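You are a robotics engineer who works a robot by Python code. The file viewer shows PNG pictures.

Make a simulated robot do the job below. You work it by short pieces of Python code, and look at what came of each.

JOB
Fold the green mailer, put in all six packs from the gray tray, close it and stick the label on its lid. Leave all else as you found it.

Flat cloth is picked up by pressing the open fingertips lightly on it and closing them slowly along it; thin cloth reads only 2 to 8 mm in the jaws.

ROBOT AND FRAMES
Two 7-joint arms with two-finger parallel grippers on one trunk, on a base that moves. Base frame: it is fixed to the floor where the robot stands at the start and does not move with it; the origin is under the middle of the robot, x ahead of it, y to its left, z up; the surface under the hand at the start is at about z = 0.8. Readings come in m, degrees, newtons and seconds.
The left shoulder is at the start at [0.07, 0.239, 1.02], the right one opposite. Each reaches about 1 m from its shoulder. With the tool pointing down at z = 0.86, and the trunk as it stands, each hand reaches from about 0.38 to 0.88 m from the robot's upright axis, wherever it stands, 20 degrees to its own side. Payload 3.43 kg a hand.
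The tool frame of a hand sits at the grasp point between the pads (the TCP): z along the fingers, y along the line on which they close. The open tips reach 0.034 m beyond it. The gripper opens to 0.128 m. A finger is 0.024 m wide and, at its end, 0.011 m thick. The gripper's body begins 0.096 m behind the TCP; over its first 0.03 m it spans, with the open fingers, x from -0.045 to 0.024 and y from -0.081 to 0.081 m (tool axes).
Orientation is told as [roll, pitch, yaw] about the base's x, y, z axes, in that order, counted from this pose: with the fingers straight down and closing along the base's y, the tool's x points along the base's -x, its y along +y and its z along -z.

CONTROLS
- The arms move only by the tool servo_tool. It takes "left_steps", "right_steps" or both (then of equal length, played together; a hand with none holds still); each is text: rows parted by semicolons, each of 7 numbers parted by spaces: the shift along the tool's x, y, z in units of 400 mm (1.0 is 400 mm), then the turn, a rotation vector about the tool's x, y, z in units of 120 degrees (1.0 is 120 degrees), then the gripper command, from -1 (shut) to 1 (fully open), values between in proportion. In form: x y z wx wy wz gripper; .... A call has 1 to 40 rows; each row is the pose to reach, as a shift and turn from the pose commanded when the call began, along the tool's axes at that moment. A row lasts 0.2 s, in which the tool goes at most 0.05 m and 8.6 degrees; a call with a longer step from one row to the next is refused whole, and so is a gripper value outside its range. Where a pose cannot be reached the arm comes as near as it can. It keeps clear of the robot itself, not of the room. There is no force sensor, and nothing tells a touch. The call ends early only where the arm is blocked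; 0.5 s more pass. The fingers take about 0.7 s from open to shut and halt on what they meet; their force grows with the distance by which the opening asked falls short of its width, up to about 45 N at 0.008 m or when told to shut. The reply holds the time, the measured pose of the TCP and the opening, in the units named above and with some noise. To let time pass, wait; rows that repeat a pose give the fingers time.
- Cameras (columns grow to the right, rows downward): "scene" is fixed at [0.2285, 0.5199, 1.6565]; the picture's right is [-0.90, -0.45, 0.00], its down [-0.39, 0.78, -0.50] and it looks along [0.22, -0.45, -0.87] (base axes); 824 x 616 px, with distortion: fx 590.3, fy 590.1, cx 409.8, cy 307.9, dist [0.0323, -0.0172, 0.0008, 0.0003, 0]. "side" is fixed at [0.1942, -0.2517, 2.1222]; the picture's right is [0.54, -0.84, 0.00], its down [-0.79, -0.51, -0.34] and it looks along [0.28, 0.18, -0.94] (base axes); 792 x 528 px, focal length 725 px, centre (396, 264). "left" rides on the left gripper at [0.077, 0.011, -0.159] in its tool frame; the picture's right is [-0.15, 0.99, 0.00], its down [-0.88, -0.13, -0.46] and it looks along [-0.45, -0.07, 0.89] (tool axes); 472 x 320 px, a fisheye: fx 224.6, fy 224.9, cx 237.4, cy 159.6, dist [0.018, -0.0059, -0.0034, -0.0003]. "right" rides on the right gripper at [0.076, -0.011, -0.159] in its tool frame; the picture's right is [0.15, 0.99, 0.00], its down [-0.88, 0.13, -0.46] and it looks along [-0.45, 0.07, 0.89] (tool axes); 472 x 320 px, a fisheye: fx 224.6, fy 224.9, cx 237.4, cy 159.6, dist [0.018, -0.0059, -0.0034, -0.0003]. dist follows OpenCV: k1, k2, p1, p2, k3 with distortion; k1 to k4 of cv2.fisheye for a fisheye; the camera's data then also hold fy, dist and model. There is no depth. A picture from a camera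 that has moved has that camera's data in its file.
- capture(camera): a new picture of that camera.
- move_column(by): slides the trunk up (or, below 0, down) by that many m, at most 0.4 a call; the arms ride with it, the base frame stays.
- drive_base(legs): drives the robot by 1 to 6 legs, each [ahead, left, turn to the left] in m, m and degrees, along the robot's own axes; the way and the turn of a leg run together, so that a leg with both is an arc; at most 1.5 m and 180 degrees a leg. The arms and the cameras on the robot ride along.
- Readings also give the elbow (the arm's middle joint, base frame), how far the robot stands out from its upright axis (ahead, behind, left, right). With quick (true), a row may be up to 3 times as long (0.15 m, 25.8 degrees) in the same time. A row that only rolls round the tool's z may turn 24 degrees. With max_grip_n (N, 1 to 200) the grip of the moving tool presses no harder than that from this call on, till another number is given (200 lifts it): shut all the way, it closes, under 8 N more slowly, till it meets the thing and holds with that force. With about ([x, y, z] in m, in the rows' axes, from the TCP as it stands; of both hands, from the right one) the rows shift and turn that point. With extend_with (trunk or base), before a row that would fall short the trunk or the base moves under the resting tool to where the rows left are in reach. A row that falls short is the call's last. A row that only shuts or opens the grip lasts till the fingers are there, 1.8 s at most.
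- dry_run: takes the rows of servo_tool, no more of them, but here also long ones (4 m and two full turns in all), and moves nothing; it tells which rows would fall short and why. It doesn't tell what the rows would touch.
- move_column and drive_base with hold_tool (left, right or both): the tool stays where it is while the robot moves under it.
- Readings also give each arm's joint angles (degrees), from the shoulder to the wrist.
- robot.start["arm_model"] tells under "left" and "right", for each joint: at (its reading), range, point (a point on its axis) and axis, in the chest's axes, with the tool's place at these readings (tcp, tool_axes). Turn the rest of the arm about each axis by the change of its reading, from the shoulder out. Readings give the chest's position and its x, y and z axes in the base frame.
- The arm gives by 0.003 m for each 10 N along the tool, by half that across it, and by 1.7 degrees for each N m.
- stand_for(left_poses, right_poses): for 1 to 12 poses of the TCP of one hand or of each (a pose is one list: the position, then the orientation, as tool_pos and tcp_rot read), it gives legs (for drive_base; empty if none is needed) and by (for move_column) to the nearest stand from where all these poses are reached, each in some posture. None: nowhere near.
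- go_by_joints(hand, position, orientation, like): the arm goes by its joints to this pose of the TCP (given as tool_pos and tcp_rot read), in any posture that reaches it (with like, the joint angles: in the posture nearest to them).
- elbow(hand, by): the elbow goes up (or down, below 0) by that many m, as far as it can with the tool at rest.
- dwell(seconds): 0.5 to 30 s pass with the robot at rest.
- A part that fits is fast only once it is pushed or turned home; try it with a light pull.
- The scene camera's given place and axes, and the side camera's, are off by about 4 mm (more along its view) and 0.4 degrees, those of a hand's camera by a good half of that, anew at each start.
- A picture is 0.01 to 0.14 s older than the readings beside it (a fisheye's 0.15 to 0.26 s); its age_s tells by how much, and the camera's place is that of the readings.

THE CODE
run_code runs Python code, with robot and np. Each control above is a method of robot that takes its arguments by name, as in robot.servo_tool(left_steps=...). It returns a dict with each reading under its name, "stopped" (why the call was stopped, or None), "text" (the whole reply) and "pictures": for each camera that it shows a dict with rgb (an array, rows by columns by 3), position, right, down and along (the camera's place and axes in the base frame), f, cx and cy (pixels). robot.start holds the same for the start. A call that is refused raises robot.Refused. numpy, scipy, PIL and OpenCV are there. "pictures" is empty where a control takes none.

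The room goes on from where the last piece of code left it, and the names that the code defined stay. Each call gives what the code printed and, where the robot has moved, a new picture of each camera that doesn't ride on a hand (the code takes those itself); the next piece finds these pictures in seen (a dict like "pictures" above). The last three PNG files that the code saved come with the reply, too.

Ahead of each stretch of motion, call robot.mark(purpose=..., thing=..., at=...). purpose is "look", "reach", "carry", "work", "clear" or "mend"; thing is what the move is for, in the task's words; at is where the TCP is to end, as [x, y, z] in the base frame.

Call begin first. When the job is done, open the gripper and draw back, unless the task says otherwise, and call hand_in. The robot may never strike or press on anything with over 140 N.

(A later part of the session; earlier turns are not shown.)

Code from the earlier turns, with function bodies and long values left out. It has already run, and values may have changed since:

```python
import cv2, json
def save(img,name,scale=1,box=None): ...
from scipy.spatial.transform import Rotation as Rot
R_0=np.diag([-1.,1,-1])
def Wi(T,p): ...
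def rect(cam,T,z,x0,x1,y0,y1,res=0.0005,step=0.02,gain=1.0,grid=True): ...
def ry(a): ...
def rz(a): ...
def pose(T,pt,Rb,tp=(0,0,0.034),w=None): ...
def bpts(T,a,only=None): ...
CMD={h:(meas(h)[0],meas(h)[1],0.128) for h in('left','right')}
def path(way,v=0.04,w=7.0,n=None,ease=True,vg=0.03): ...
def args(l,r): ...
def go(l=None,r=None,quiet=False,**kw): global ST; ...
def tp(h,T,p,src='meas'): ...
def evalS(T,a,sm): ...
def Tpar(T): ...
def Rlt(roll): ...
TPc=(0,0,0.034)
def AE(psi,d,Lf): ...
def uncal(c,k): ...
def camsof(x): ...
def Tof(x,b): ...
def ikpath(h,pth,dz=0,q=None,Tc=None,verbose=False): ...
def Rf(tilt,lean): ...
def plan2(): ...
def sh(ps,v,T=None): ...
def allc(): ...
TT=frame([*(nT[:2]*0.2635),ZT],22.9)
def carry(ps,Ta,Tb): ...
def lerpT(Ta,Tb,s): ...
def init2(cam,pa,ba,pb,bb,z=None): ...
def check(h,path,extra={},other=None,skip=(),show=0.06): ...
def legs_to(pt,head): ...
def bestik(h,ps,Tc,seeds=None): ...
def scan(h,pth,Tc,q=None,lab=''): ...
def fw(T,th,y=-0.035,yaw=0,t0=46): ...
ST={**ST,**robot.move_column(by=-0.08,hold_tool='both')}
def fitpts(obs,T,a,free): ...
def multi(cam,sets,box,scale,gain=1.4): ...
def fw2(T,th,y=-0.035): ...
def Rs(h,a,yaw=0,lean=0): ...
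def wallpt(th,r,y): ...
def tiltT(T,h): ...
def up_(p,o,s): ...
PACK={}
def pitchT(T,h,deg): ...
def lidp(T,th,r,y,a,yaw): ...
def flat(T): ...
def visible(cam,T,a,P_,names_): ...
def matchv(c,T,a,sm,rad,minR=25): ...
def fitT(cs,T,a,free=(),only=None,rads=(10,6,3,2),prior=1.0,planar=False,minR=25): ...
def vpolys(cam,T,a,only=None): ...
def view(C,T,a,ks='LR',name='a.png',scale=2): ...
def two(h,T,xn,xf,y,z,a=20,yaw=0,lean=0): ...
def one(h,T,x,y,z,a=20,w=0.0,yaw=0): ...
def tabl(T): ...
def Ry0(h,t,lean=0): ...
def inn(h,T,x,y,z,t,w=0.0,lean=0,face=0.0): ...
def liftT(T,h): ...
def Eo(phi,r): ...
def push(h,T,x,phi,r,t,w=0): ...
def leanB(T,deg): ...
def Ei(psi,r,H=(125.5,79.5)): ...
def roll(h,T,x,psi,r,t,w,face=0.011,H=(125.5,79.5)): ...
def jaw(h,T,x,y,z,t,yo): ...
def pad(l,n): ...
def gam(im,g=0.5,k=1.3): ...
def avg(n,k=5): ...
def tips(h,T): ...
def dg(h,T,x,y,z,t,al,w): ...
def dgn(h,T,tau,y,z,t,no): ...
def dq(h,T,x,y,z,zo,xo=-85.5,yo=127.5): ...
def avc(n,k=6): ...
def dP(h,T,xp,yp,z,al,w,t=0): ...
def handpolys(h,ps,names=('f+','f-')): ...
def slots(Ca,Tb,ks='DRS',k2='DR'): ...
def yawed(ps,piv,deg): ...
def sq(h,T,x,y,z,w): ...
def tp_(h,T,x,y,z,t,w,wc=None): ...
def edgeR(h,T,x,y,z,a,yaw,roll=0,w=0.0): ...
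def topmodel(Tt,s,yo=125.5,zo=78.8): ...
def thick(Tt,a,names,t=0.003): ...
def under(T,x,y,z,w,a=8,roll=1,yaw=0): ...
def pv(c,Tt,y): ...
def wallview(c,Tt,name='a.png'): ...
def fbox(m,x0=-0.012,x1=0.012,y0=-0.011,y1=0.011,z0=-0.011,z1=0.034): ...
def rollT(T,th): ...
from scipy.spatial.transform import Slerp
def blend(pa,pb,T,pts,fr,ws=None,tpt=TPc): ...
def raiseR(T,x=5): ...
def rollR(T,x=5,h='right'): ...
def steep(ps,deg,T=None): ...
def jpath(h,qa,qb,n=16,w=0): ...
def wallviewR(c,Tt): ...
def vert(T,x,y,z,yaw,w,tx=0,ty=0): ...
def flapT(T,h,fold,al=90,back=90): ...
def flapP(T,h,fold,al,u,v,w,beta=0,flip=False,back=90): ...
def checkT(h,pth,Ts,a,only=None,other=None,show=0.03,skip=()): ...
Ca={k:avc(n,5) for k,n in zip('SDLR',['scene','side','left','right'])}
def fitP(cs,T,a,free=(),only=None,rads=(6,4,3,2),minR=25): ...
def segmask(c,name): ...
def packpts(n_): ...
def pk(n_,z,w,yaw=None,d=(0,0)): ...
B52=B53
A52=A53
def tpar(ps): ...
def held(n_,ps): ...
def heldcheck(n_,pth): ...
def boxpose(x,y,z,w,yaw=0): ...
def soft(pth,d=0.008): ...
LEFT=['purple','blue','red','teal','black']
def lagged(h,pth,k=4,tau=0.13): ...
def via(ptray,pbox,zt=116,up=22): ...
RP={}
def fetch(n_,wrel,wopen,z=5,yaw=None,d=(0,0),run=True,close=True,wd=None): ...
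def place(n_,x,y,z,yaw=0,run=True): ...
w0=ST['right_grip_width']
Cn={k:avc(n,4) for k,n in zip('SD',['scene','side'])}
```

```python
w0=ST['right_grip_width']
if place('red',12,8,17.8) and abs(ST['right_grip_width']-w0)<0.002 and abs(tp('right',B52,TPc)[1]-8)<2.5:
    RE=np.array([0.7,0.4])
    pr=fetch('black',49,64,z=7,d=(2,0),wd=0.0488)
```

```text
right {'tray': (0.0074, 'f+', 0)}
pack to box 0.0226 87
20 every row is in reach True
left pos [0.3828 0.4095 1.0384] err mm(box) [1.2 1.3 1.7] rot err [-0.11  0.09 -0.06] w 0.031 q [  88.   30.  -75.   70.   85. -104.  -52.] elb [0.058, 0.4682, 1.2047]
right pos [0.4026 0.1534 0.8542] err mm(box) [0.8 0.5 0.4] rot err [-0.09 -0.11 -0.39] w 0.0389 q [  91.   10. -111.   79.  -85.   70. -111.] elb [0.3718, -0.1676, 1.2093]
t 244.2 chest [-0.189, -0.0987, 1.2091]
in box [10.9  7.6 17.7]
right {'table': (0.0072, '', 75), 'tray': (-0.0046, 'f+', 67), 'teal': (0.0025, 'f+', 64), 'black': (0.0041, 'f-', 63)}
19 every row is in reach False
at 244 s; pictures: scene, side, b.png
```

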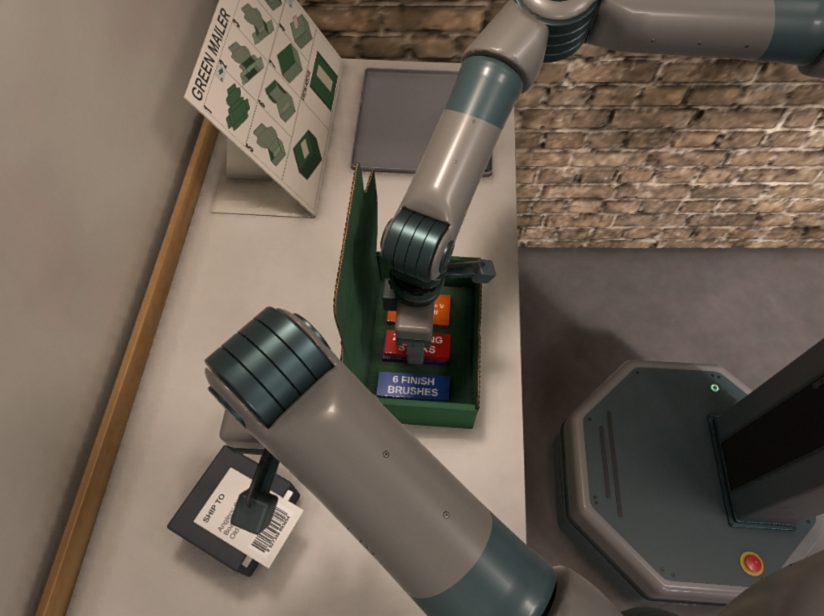

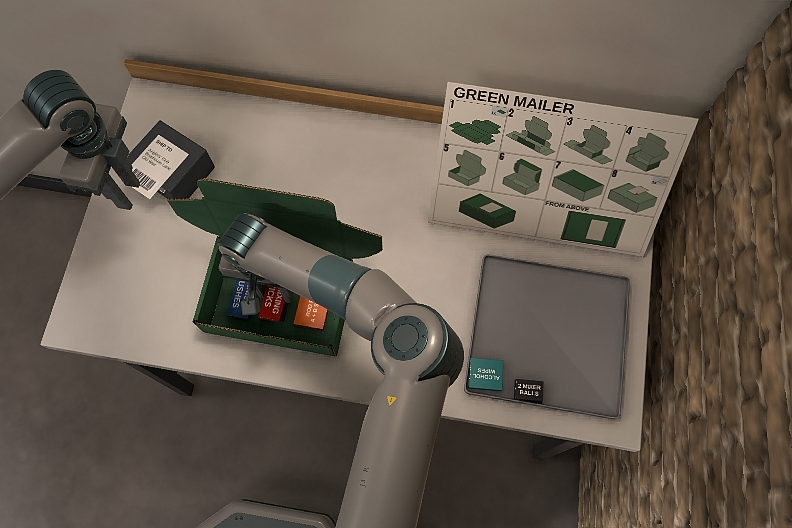

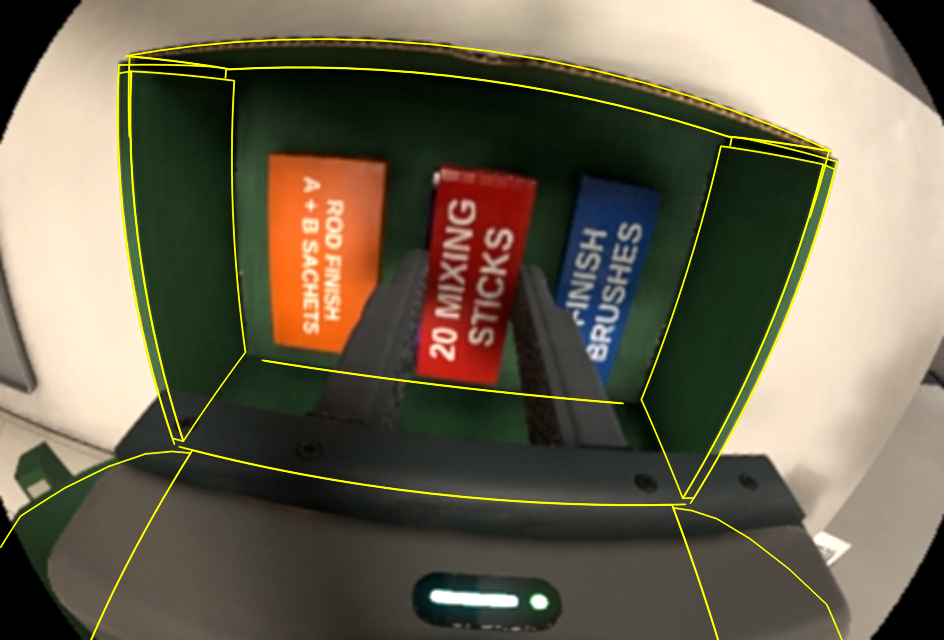

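```python
Cn={k:avc(n,6) for k,n in zip('SD',['scene','side'])}
ims=[]
cams=[Cn['D'],Ca['R'],RP['blue'],RP['red']]
for c_ in cams: print(np.round(Wi(TT,np.array(c_['position']))*1000))
for z_ in (0.017,):
    for c_ in cams:
        v=rect(c_,TT,z_,0.035,0.135,-0.54,-0.37,res=0.0002,step=0.01,gain=1.8)
        for k in('teal','black'):
            Q=PACK[k]['Q'];uv=np.stack([(-0.37-Q[:,1])/0.0002,(0.135-Q[:,0])/0.0002],1);cv2.polylines(v,[np.round(uv).astype(np.int32)],True,(255,0,255),1,cv2.LINE_AA)
        ims.append(v)
save(np.vstack([np.hstack(ims[:2]),np.hstack(ims[2:])]),'a.png')
save(gam(RP['blue']['rgb'],0.7,1.2),'b.png',8,(20,50,140,200))
```

```text
[-183. -308. 1320.]
[ 195. -376.  277.]
[ 259. -384.  196.]
[ 127. -510.  196.]
at 244 s; pictures: a.png, b.png
```

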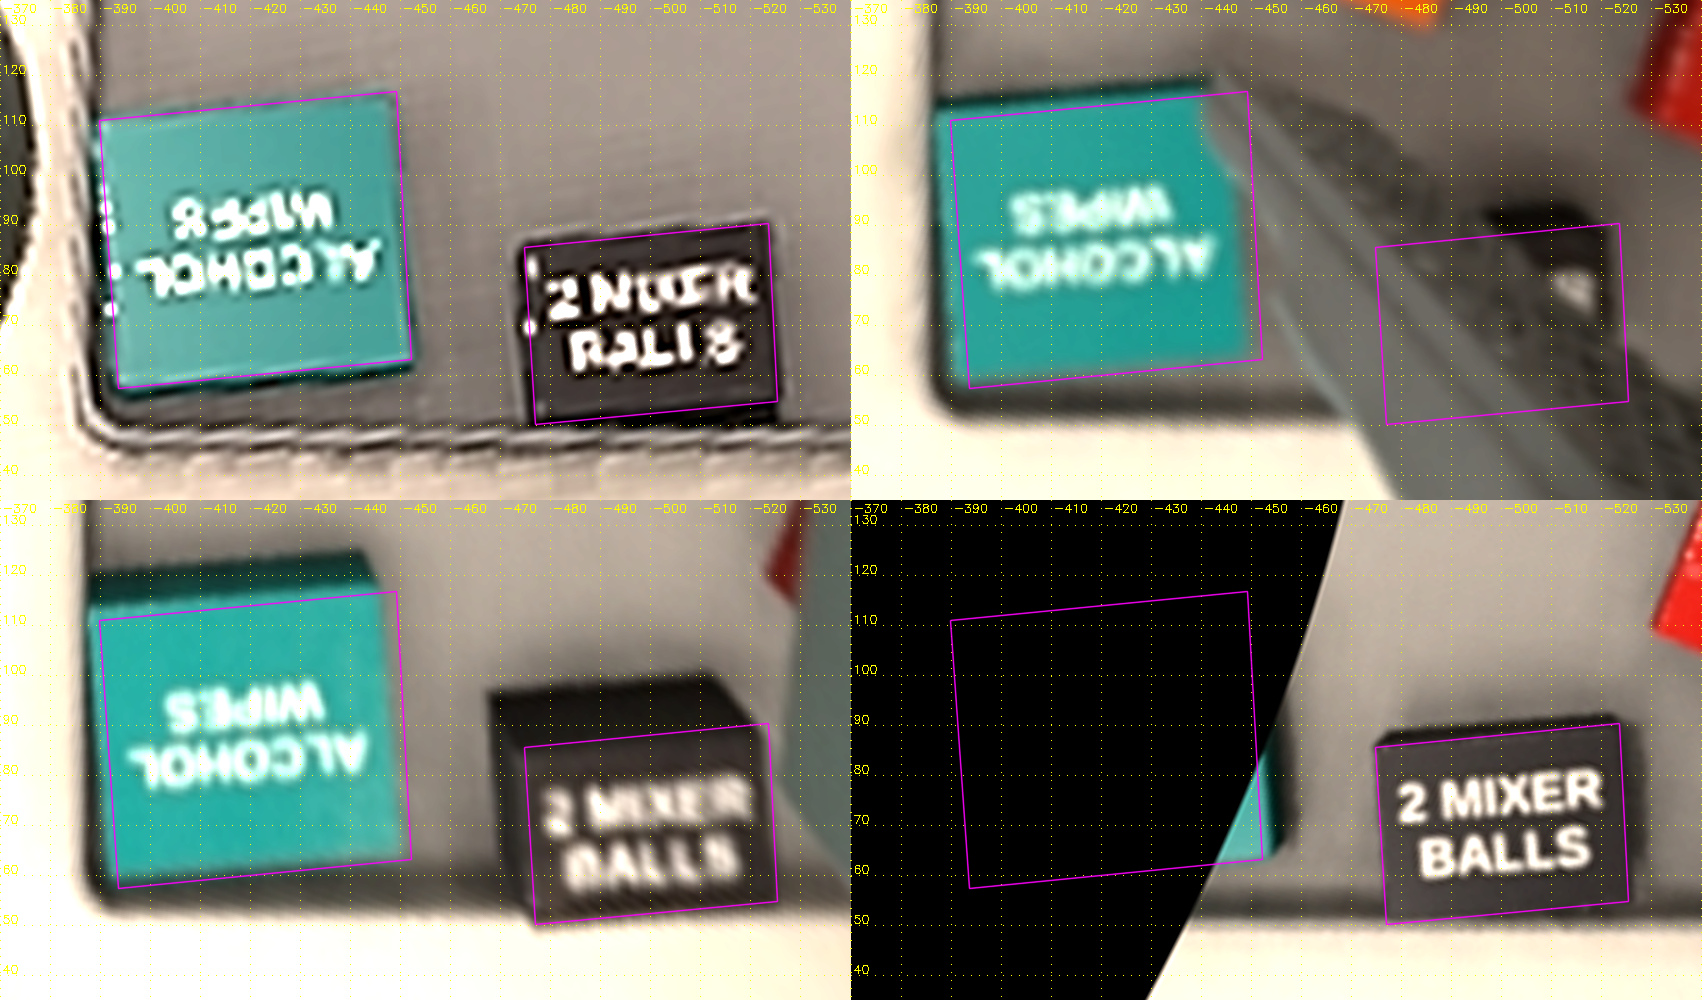

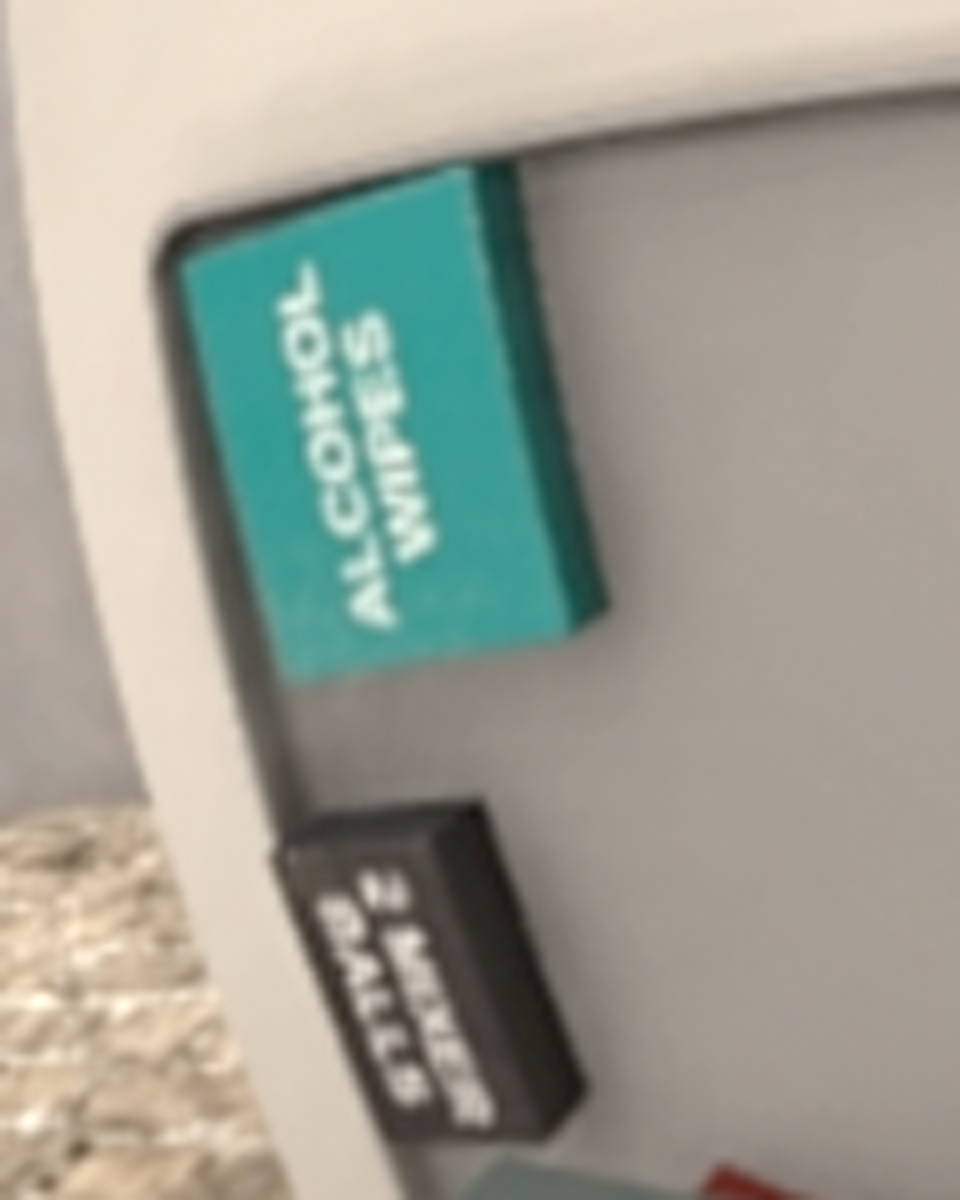

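```python
OFF=np.array([0.0,0.0])
for k,dv in (('teal',(0.0,0.0028,-0.0026)),('black',(0.0005,0.0013,-0.0015))):
    PACK[k]['Q']=PACK[k]['Q']+dv;PACK[k]['c']=PACK[k]['c']+dv
_via=via
def via(ptray,pbox,zt=116,up=22): return _via(ptray,pbox,zt,54 if up==42 else up)
pr=fetch('black',49,62,z=6.5,d=(2,0),wd=0.0488)
```

```text
right {'table': (0.0067, '', 75), 'tray': (-0.0052, 'f+', 70), 'teal': (0.0076, 'f+', 65), 'black': (0.0059, 'f+', 74)}
19 every row is in reach True
left pos [0.3824 0.4076 1.0372] err mm(box) [ 0.2 -0.4  0.5] rot err [-0.01  0.1  -0.06] w 0.031 q [  88.   30.  -75.   70.   85. -104.  -52.] elb [0.0602, 0.4643, 1.209]
right pos [ 0.5047 -0.3314  0.8438] err mm(box) [ 0.5 -0.9  3. ] rot err [-0.11  0.08 -0.2 ] w 0.0492 q [  94.   66. -116.   99.  -92.   67. -152.] elb [0.296, -0.5697, 1.2112]
t 250.8 chest [-0.191, -0.1005, 1.2114]
[  72.4 -500.3    9.5]
at 251 s; pictures: scene, side, a.png
```

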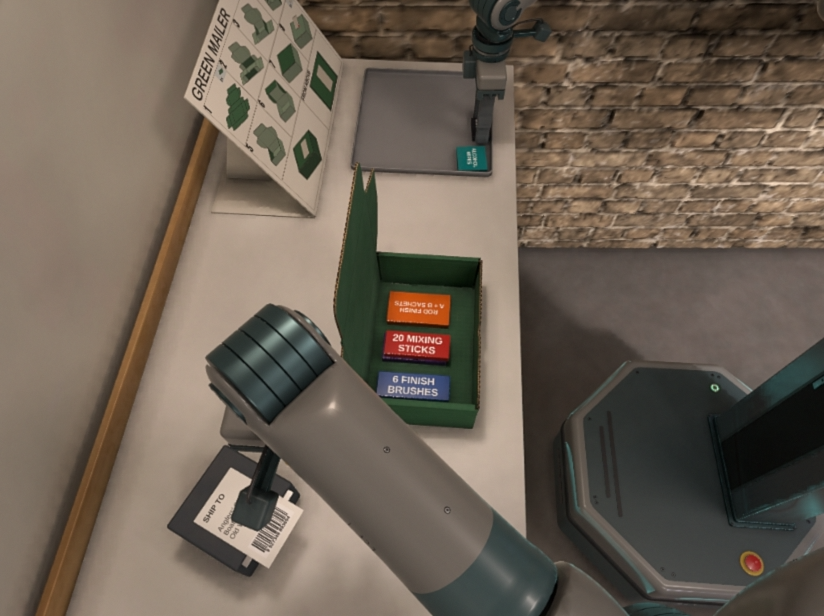

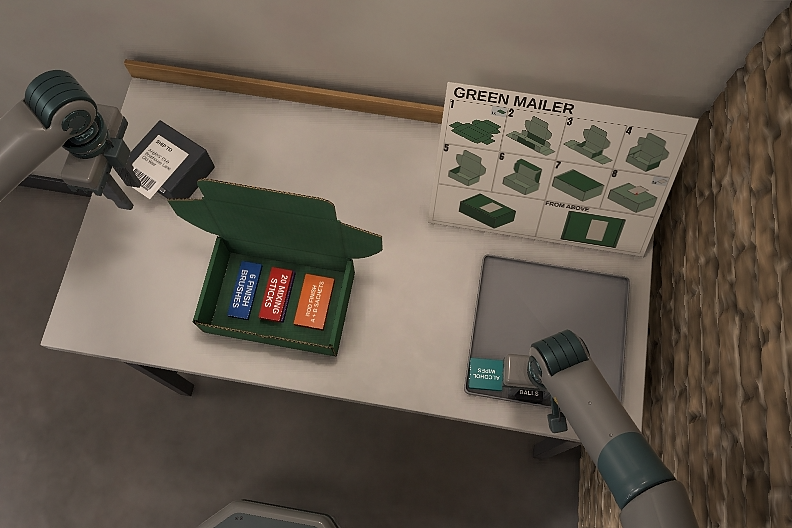

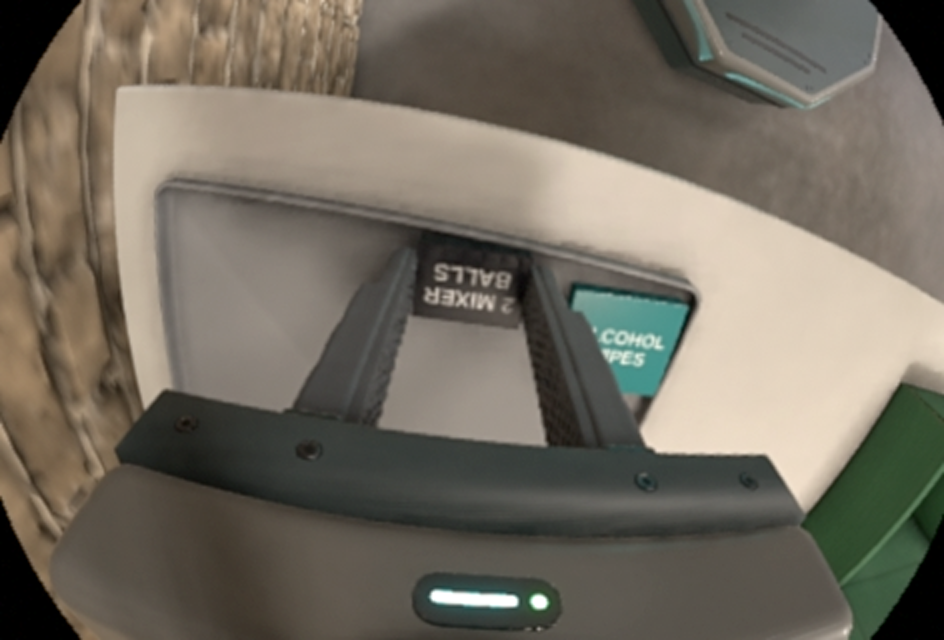

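```python
RP['black']=avc('right',8)
cams=[RP['black'],RP['blue'],Ca['R'],Cn['D']]
print(np.round(Wi(TT,np.array(cams[0]['position']))*1000))
ims=[rect(c_,TT,0.013,0.035,0.13,-0.465,-0.37,res=0.00012,step=0.005,gain=1.8) for c_ in cams]
save(np.vstack([np.hstack(ims[:2]),np.hstack(ims[2:])]),'a.png')
```

```text
[  -6. -515.  200.]
at 251 s; pictures: a.png
```

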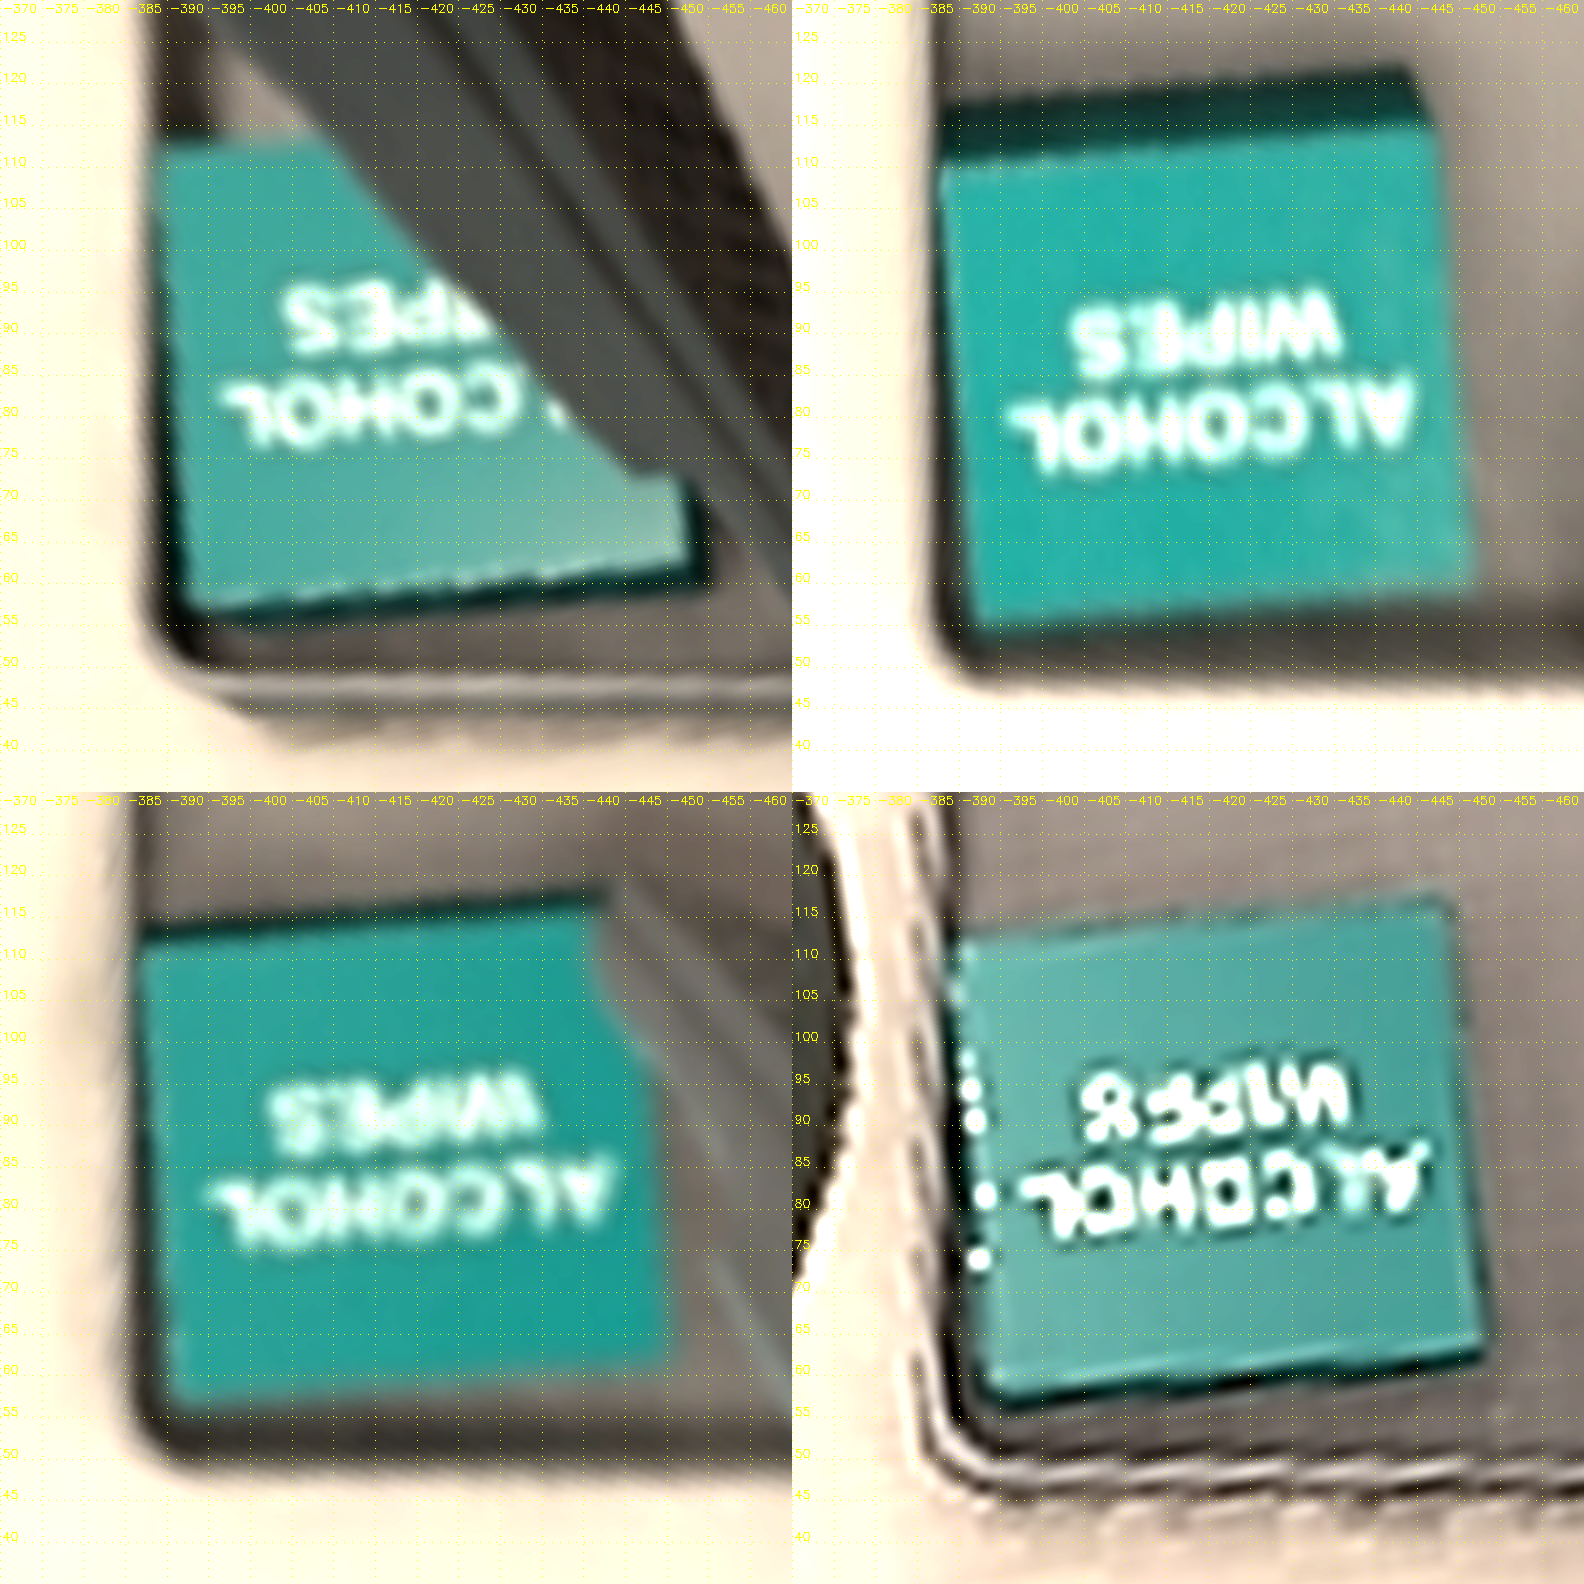

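```python
w0=ST['right_grip_width']
def hook(x,y,z,tilt,w,yaw=-85.4): return pose(TT,(x/1000,y/1000,z/1000),ry(tilt)@rz(yaw)@R_0,(0,-w/2000,0.034),w/1000)
if place('black',-23,-64,19.3) and abs(ST['right_grip_width']-w0)<0.002 and abs(tp('right',B52,TPc)[1]+64)<2.5:
    c=CMD['right'];o=(c[0],c[1],0.057);b,yb=tpar(o);hv=hook(56,-429,24,30,76)
    S=Slerp([0,1],Rot.from_matrix([o[1],hv[1]]))
    way=[o,vert(TT,b[0],b[1],b[2]+30,yb,57),vert(TT,b[0],b[1]+3,108,yb,57)]+blend(o,hv,TT,[(b[0]-4,b[1]-36,130),(112,-265,125),(92,-400,85)],[0.03,0.42,0.88])+[hook(56,-429,45,30,76),hv]
    pr=[o]+soft(path(way,v=0.046,w=8.2))
    r=check('right',lagged('right',pr)[4:],{**bpts(B52,A52),'teal':packpts('teal')},other=[CMD['left']],show=0.03)
    t_=robot.dry_run(**args(None,pr+[hook(56,-429,10,30,76),hook(72,-431,7,0,76)]))['text'];print(len(pr),t_)
    ikpath('right',pr)
```

```text
right {'tray': (0.0048, 'f+', 0), 'sR': (0.0142, 'f-', 44), 'iR': (0.0142, 'f-', 44)}
pack to box 0.0125 47
15 every row is in reach True
left pos [0.3811 0.4087 1.0383] err mm(box) [-0.7  1.1  1.6] rot err [-0.11  0.09 -0.06] w 0.031 q [  88.   30.  -75.   70.   85. -104.  -52.] elb [0.0568, 0.4676, 1.2065]
right pos [0.3973 0.0747 0.8559] err mm(box) [0.9 1.7 0.6] rot err [-0.09 -0.11 -0.09] w 0.0492 q [  93.   20. -112.   93.  -88.   68. -107.] elb [0.3885, -0.241, 1.2194]
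t 254.3 chest [-0.1907, -0.1, 1.208]
in box [-24.  -63.2  19.4]
right {'table': (-0.0197, '', 75), 'tray': (-0.0053, 'f+', 61), 'base': (0.0207, 'f+', 0), 'feR': (0.0132, 'f-u', 0), 'beR': (0.024, 'f-u', 0), 'oR': (0.0152, 'f-u', 0), 'sR': (0.0087, 'f-u', 0), 'iR': (0.0087, 'f-u', 0), 'teal': (0.0076, 'f+', 62)}
18 every row is in reach
right dz 0 err 0.0 margins [66. 43. 24. 46. 76. 23. 64.] elbow zmin 1.196 last q [  91.   40. -123.   66.  -64.   89.  -75.]
at 254 s; pictures: scene, side, b.png
```

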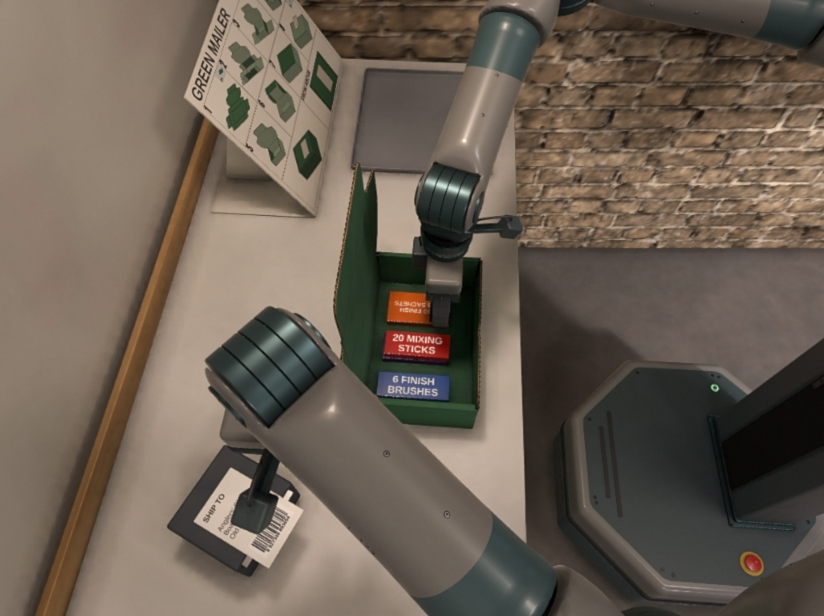

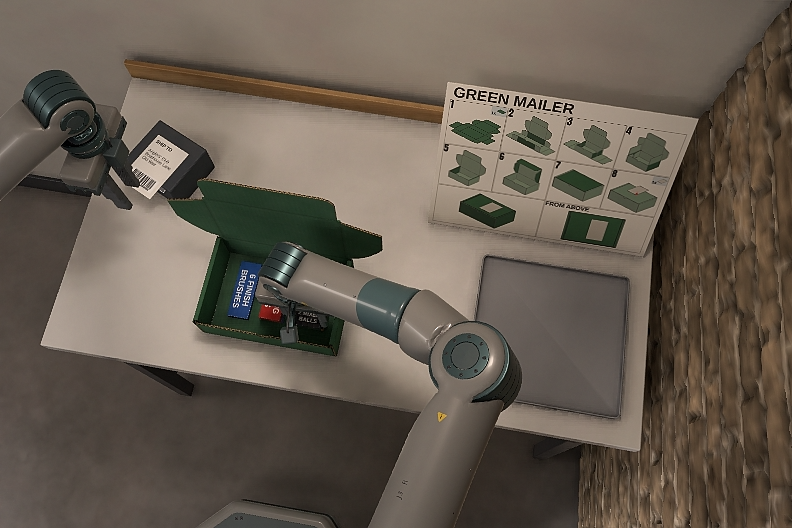

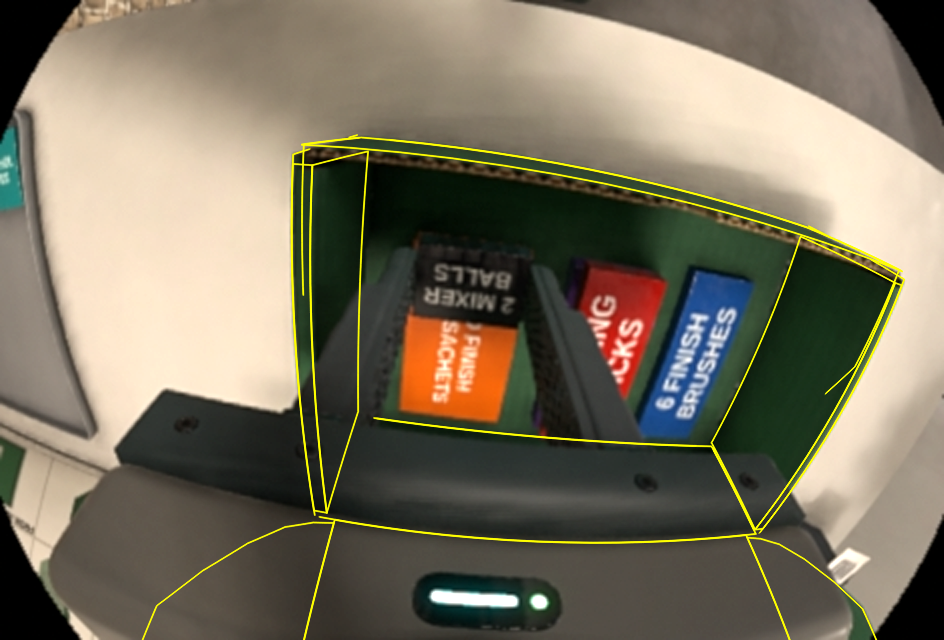

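```python
c=CMD['right'];o=(c[0],c[1],0.057);b,yb=tpar(o);hv=hook(68.5,-420,23,0,69)
way=[o,vert(TT,b[0],b[1],b[2]+30,yb,57),vert(TT,b[0],b[1]+3,108,yb,57)]+blend(o,hv,TT,[(b[0]-4,b[1]-36,130),(118,-265,122),(106,-390,72)],[0.03,0.48,0.92])+[hook(68.5,-420,40,0,69),hv]
pr=[o]+path(way,v=0.046,w=8.2)
r=check('right',lagged('right',pr)[4:],{**bpts(B52,A52),'teal':packpts('teal')},other=[CMD['left']],show=0.03)
t_=robot.dry_run(**args(None,pr))['text'];print(len(pr),t_)
if r['table'][0]>0.02 and min(v[0] for k,v in r.items() if k not in('table','tray','base'))>0.004:
    robot.mark(purpose='reach',thing='teal pack (after letting go of the black one)',at=[float(v) for v in hv[0]]);go(None,pr)
    print(tp('right',TT,(0,-0.0345,0.034)));Cr=avc('right',5);RP['teal']=Cr
    save(np.hstack([cv2.resize(gam(Cr['rgb'],0.8,1.2),None,fx=2,fy=2),rect(Cr,TT,0.015,0.035,0.163,-0.48,-0.36,res=0.0002,step=0.01,gain=1.8)[:640]]),'a.png')
```

```text
right {'table': (0.023, '', 0), 'tray': (0.0069, 'f-', 67), 'base': (0.0208, 'f-', 0), 'feR': (0.0132, 'f-u', 0), 'beR': (0.0241, 'f-u', 0), 'oR': (0.0152, 'f-u', 0), 'sR': (0.0087, 'f-u', 0), 'iR': (0.0087, 'f-u', 0), 'teal': (0.0095, 'f-', 67)}
16 every row is in reach
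left pos [0.3819 0.4074 1.0382] err mm(box) [-0.4 -0.4  1.5] rot err [-0.01  0.1  -0.06] w 0.031 q [  88.   30.  -75.   70.   85. -104.  -52.] elb [0.0595, 0.47, 1.2054]
right pos [ 0.5015 -0.242   0.8574] err mm(box) [1.4 0.7 0.1] rot err [-0.23  0.17 -0.2 ] w 0.073 q [  98.   57. -120.  100.  -90.   67.  -52.] elb [0.3369, -0.51, 1.2267]
t 259.3 chest [-0.1904, -0.101, 1.2092]
[  69.8 -419.4   23.2]
at 259 s; pictures: scene, side, a.png
```

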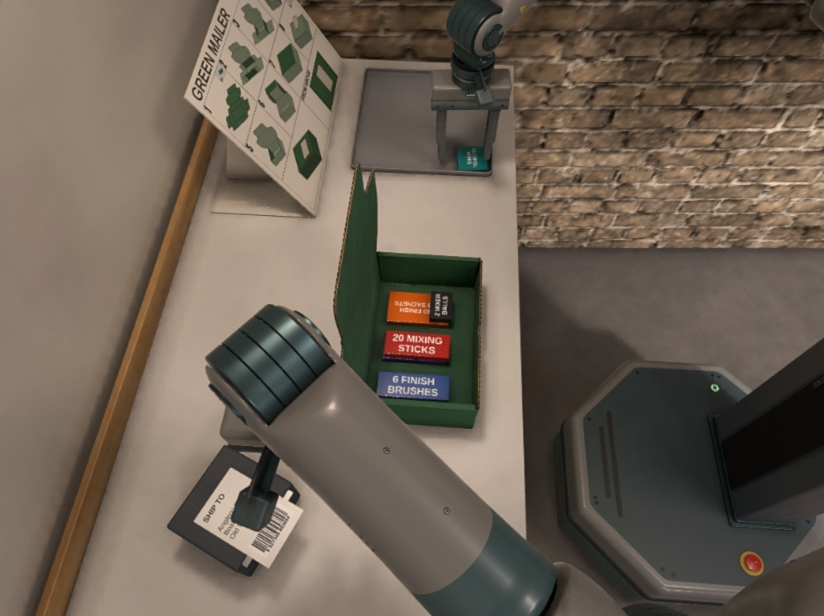

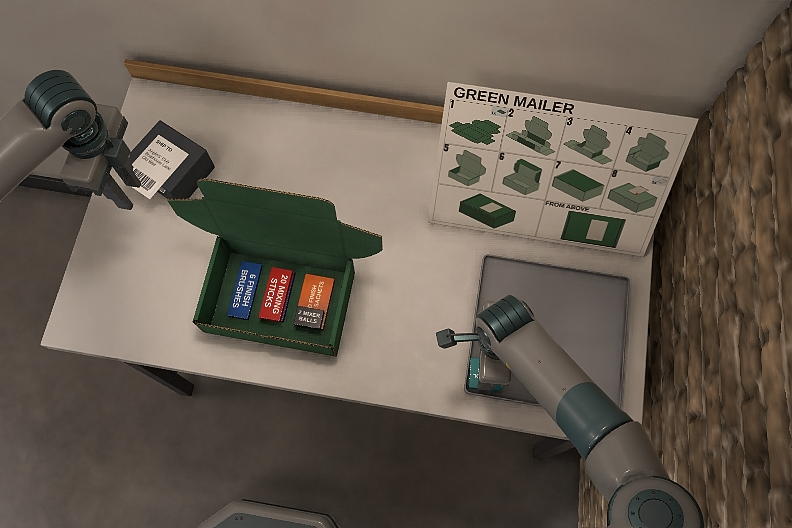

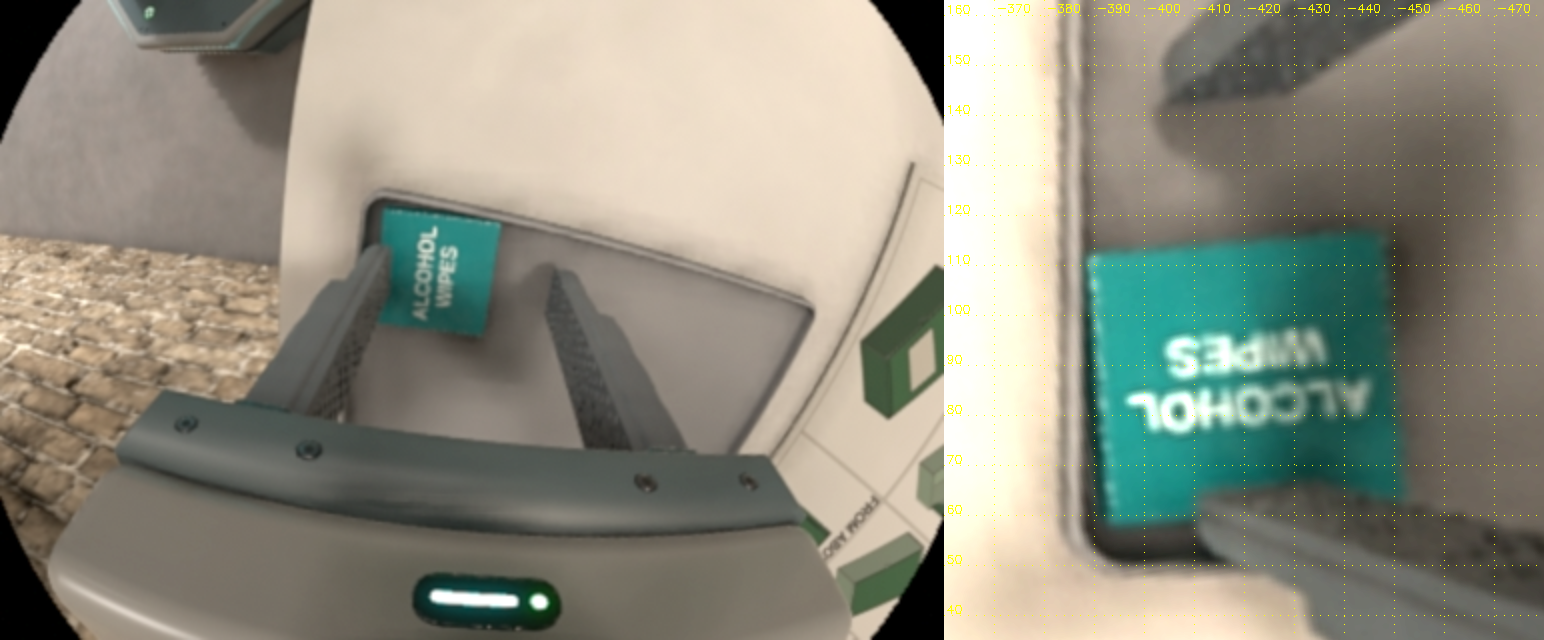

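```python
pr=[hook(68.5,-420,15.5,0,69),hook(68.5,-420,12.6,0,69),hook(75,-422,12.6,0,69),hook(84,-424,12.6,0,69),hook(84,-424,21,0,69),hook(72,-424,22,0,69)]
robot.mark(purpose='work',thing='teal pack: slide it off the tray rim to make room for a finger',at=[float(v) for v in pr[-1][0]]);go(None,pr)
print(tp('right',TT,(0,-ST['right_grip_width']/2,0.034)));Cr=avc('right',5)
save(np.hstack([cv2.resize(gam(Cr['rgb'],0.8,1.2),None,fx=2,fy=2),rect(Cr,TT,0.015,0.035,0.163,-0.48,-0.36,res=0.0002,step=0.01,gain=1.8)[:640]]),'a.png')
```

```text
left pos [0.382  0.4075 1.0379] err mm(box) [-0.2 -0.3  1.2] rot err [-0.11  0.19  0.04] w 0.031 q [  88.   30.  -75.   70.   85. -104.  -52.] elb [0.0595, 0.47, 1.2054]
right pos [ 0.5057 -0.2451  0.8577] err mm(box) [0.6 0.2 1.4] rot err [-0.28 -0.14 -0.2 ] w 0.0689 q [  98.   57. -120.   99.  -90.   66.  -53.] elb [0.3356, -0.5108, 1.2302]
t 261.2 chest [-0.1896, -0.1027, 1.2111]
[  72.7 -423.9   23.3]
at 261 s; pictures: scene, side, a.png
```

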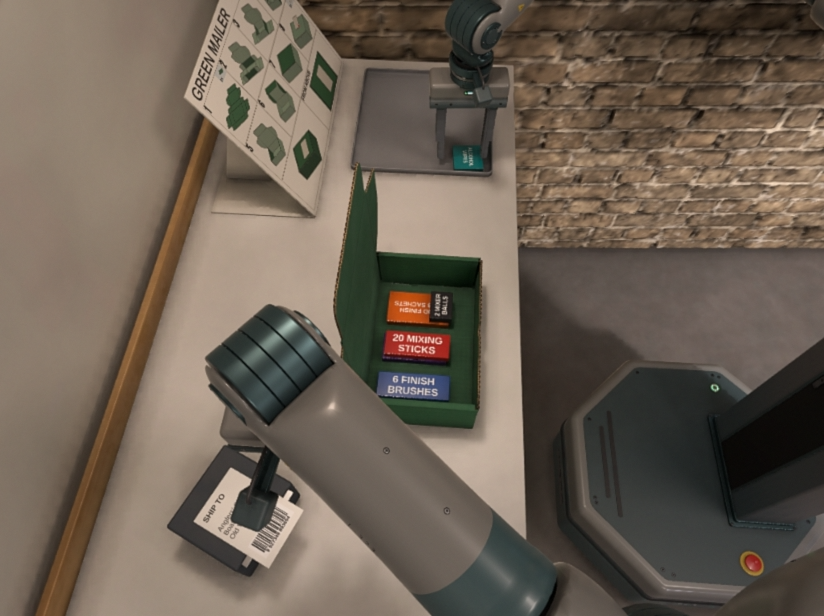

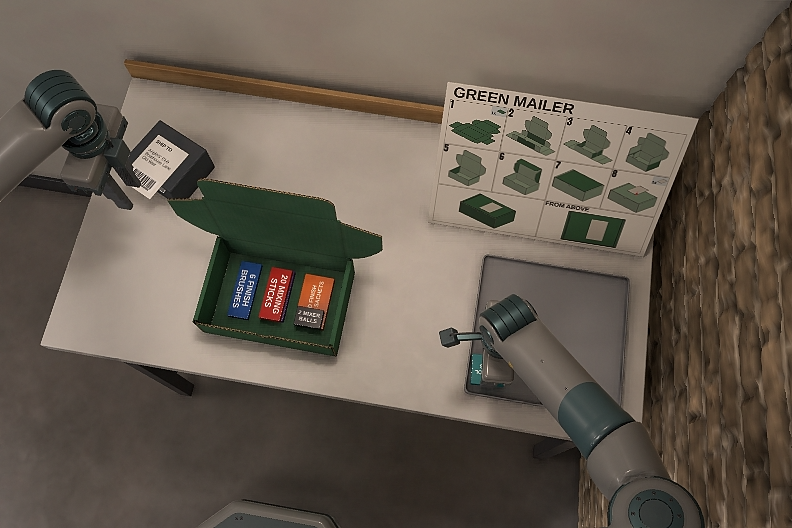

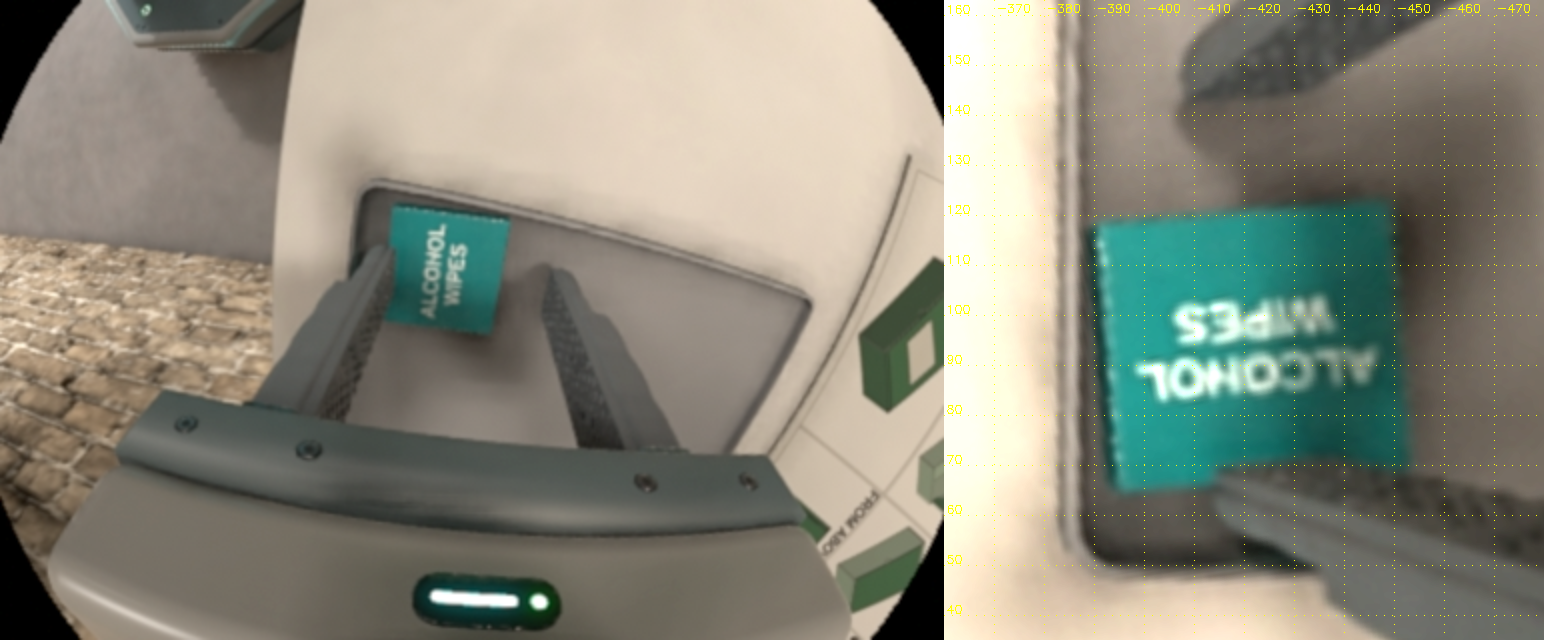

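```python
g=hook(64.1,-425,5.3,0,69)
pr=[hook(64.1,-425,21,0,69),hook(64.1,-425,14,0,69),g,(g[0],g[1],0.045)]
robot.mark(purpose='reach',thing='teal pack',at=[float(v) for v in g[0]]);go(None,pr)
print(tp('right',TT,TPc));Cr=avc('right',5)
save(np.hstack([cv2.resize(gam(Cr['rgb'],0.8,1.2),None,fx=2,fy=2),rect(Cr,TT,0.015,0.035,0.163,-0.48,-0.36,res=0.0002,step=0.01,gain=1.8)[:640]]),'a.png')
Cn={k:avc(n,3) for k,n in zip('SD',['scene','side'])}
save(np.hstack([rect(c_,B52,0.02,-0.09,0.09,-0.125,0.125,res=0.0004,step=0.02,gain=1.7) for c_ in (Cn['S'],Cn['D'])]),'c.png')
```

```text
left pos [0.3818 0.4075 1.0381] err mm(box) [-0.4 -0.3  1.4] rot err [-0.11  0.09 -0.06] w 0.031 q [  88.   30.  -75.   70.   85. -104.  -52.] elb [0.0595, 0.47, 1.2054]
right pos [ 0.4986 -0.2491  0.8402] err mm(box) [0.4 0.2 0.6] rot err [-0.01  0.1  -0.2 ] w 0.0535 q [  96.   57. -120.   99.  -91.   65.  -52.] elb [0.333, -0.5087, 1.2266]
t 263.3 chest [-0.1898, -0.1027, 1.2111]
[  98.8 -422.     5.9]
at 263 s; pictures: scene, side, a.png, c.png
```

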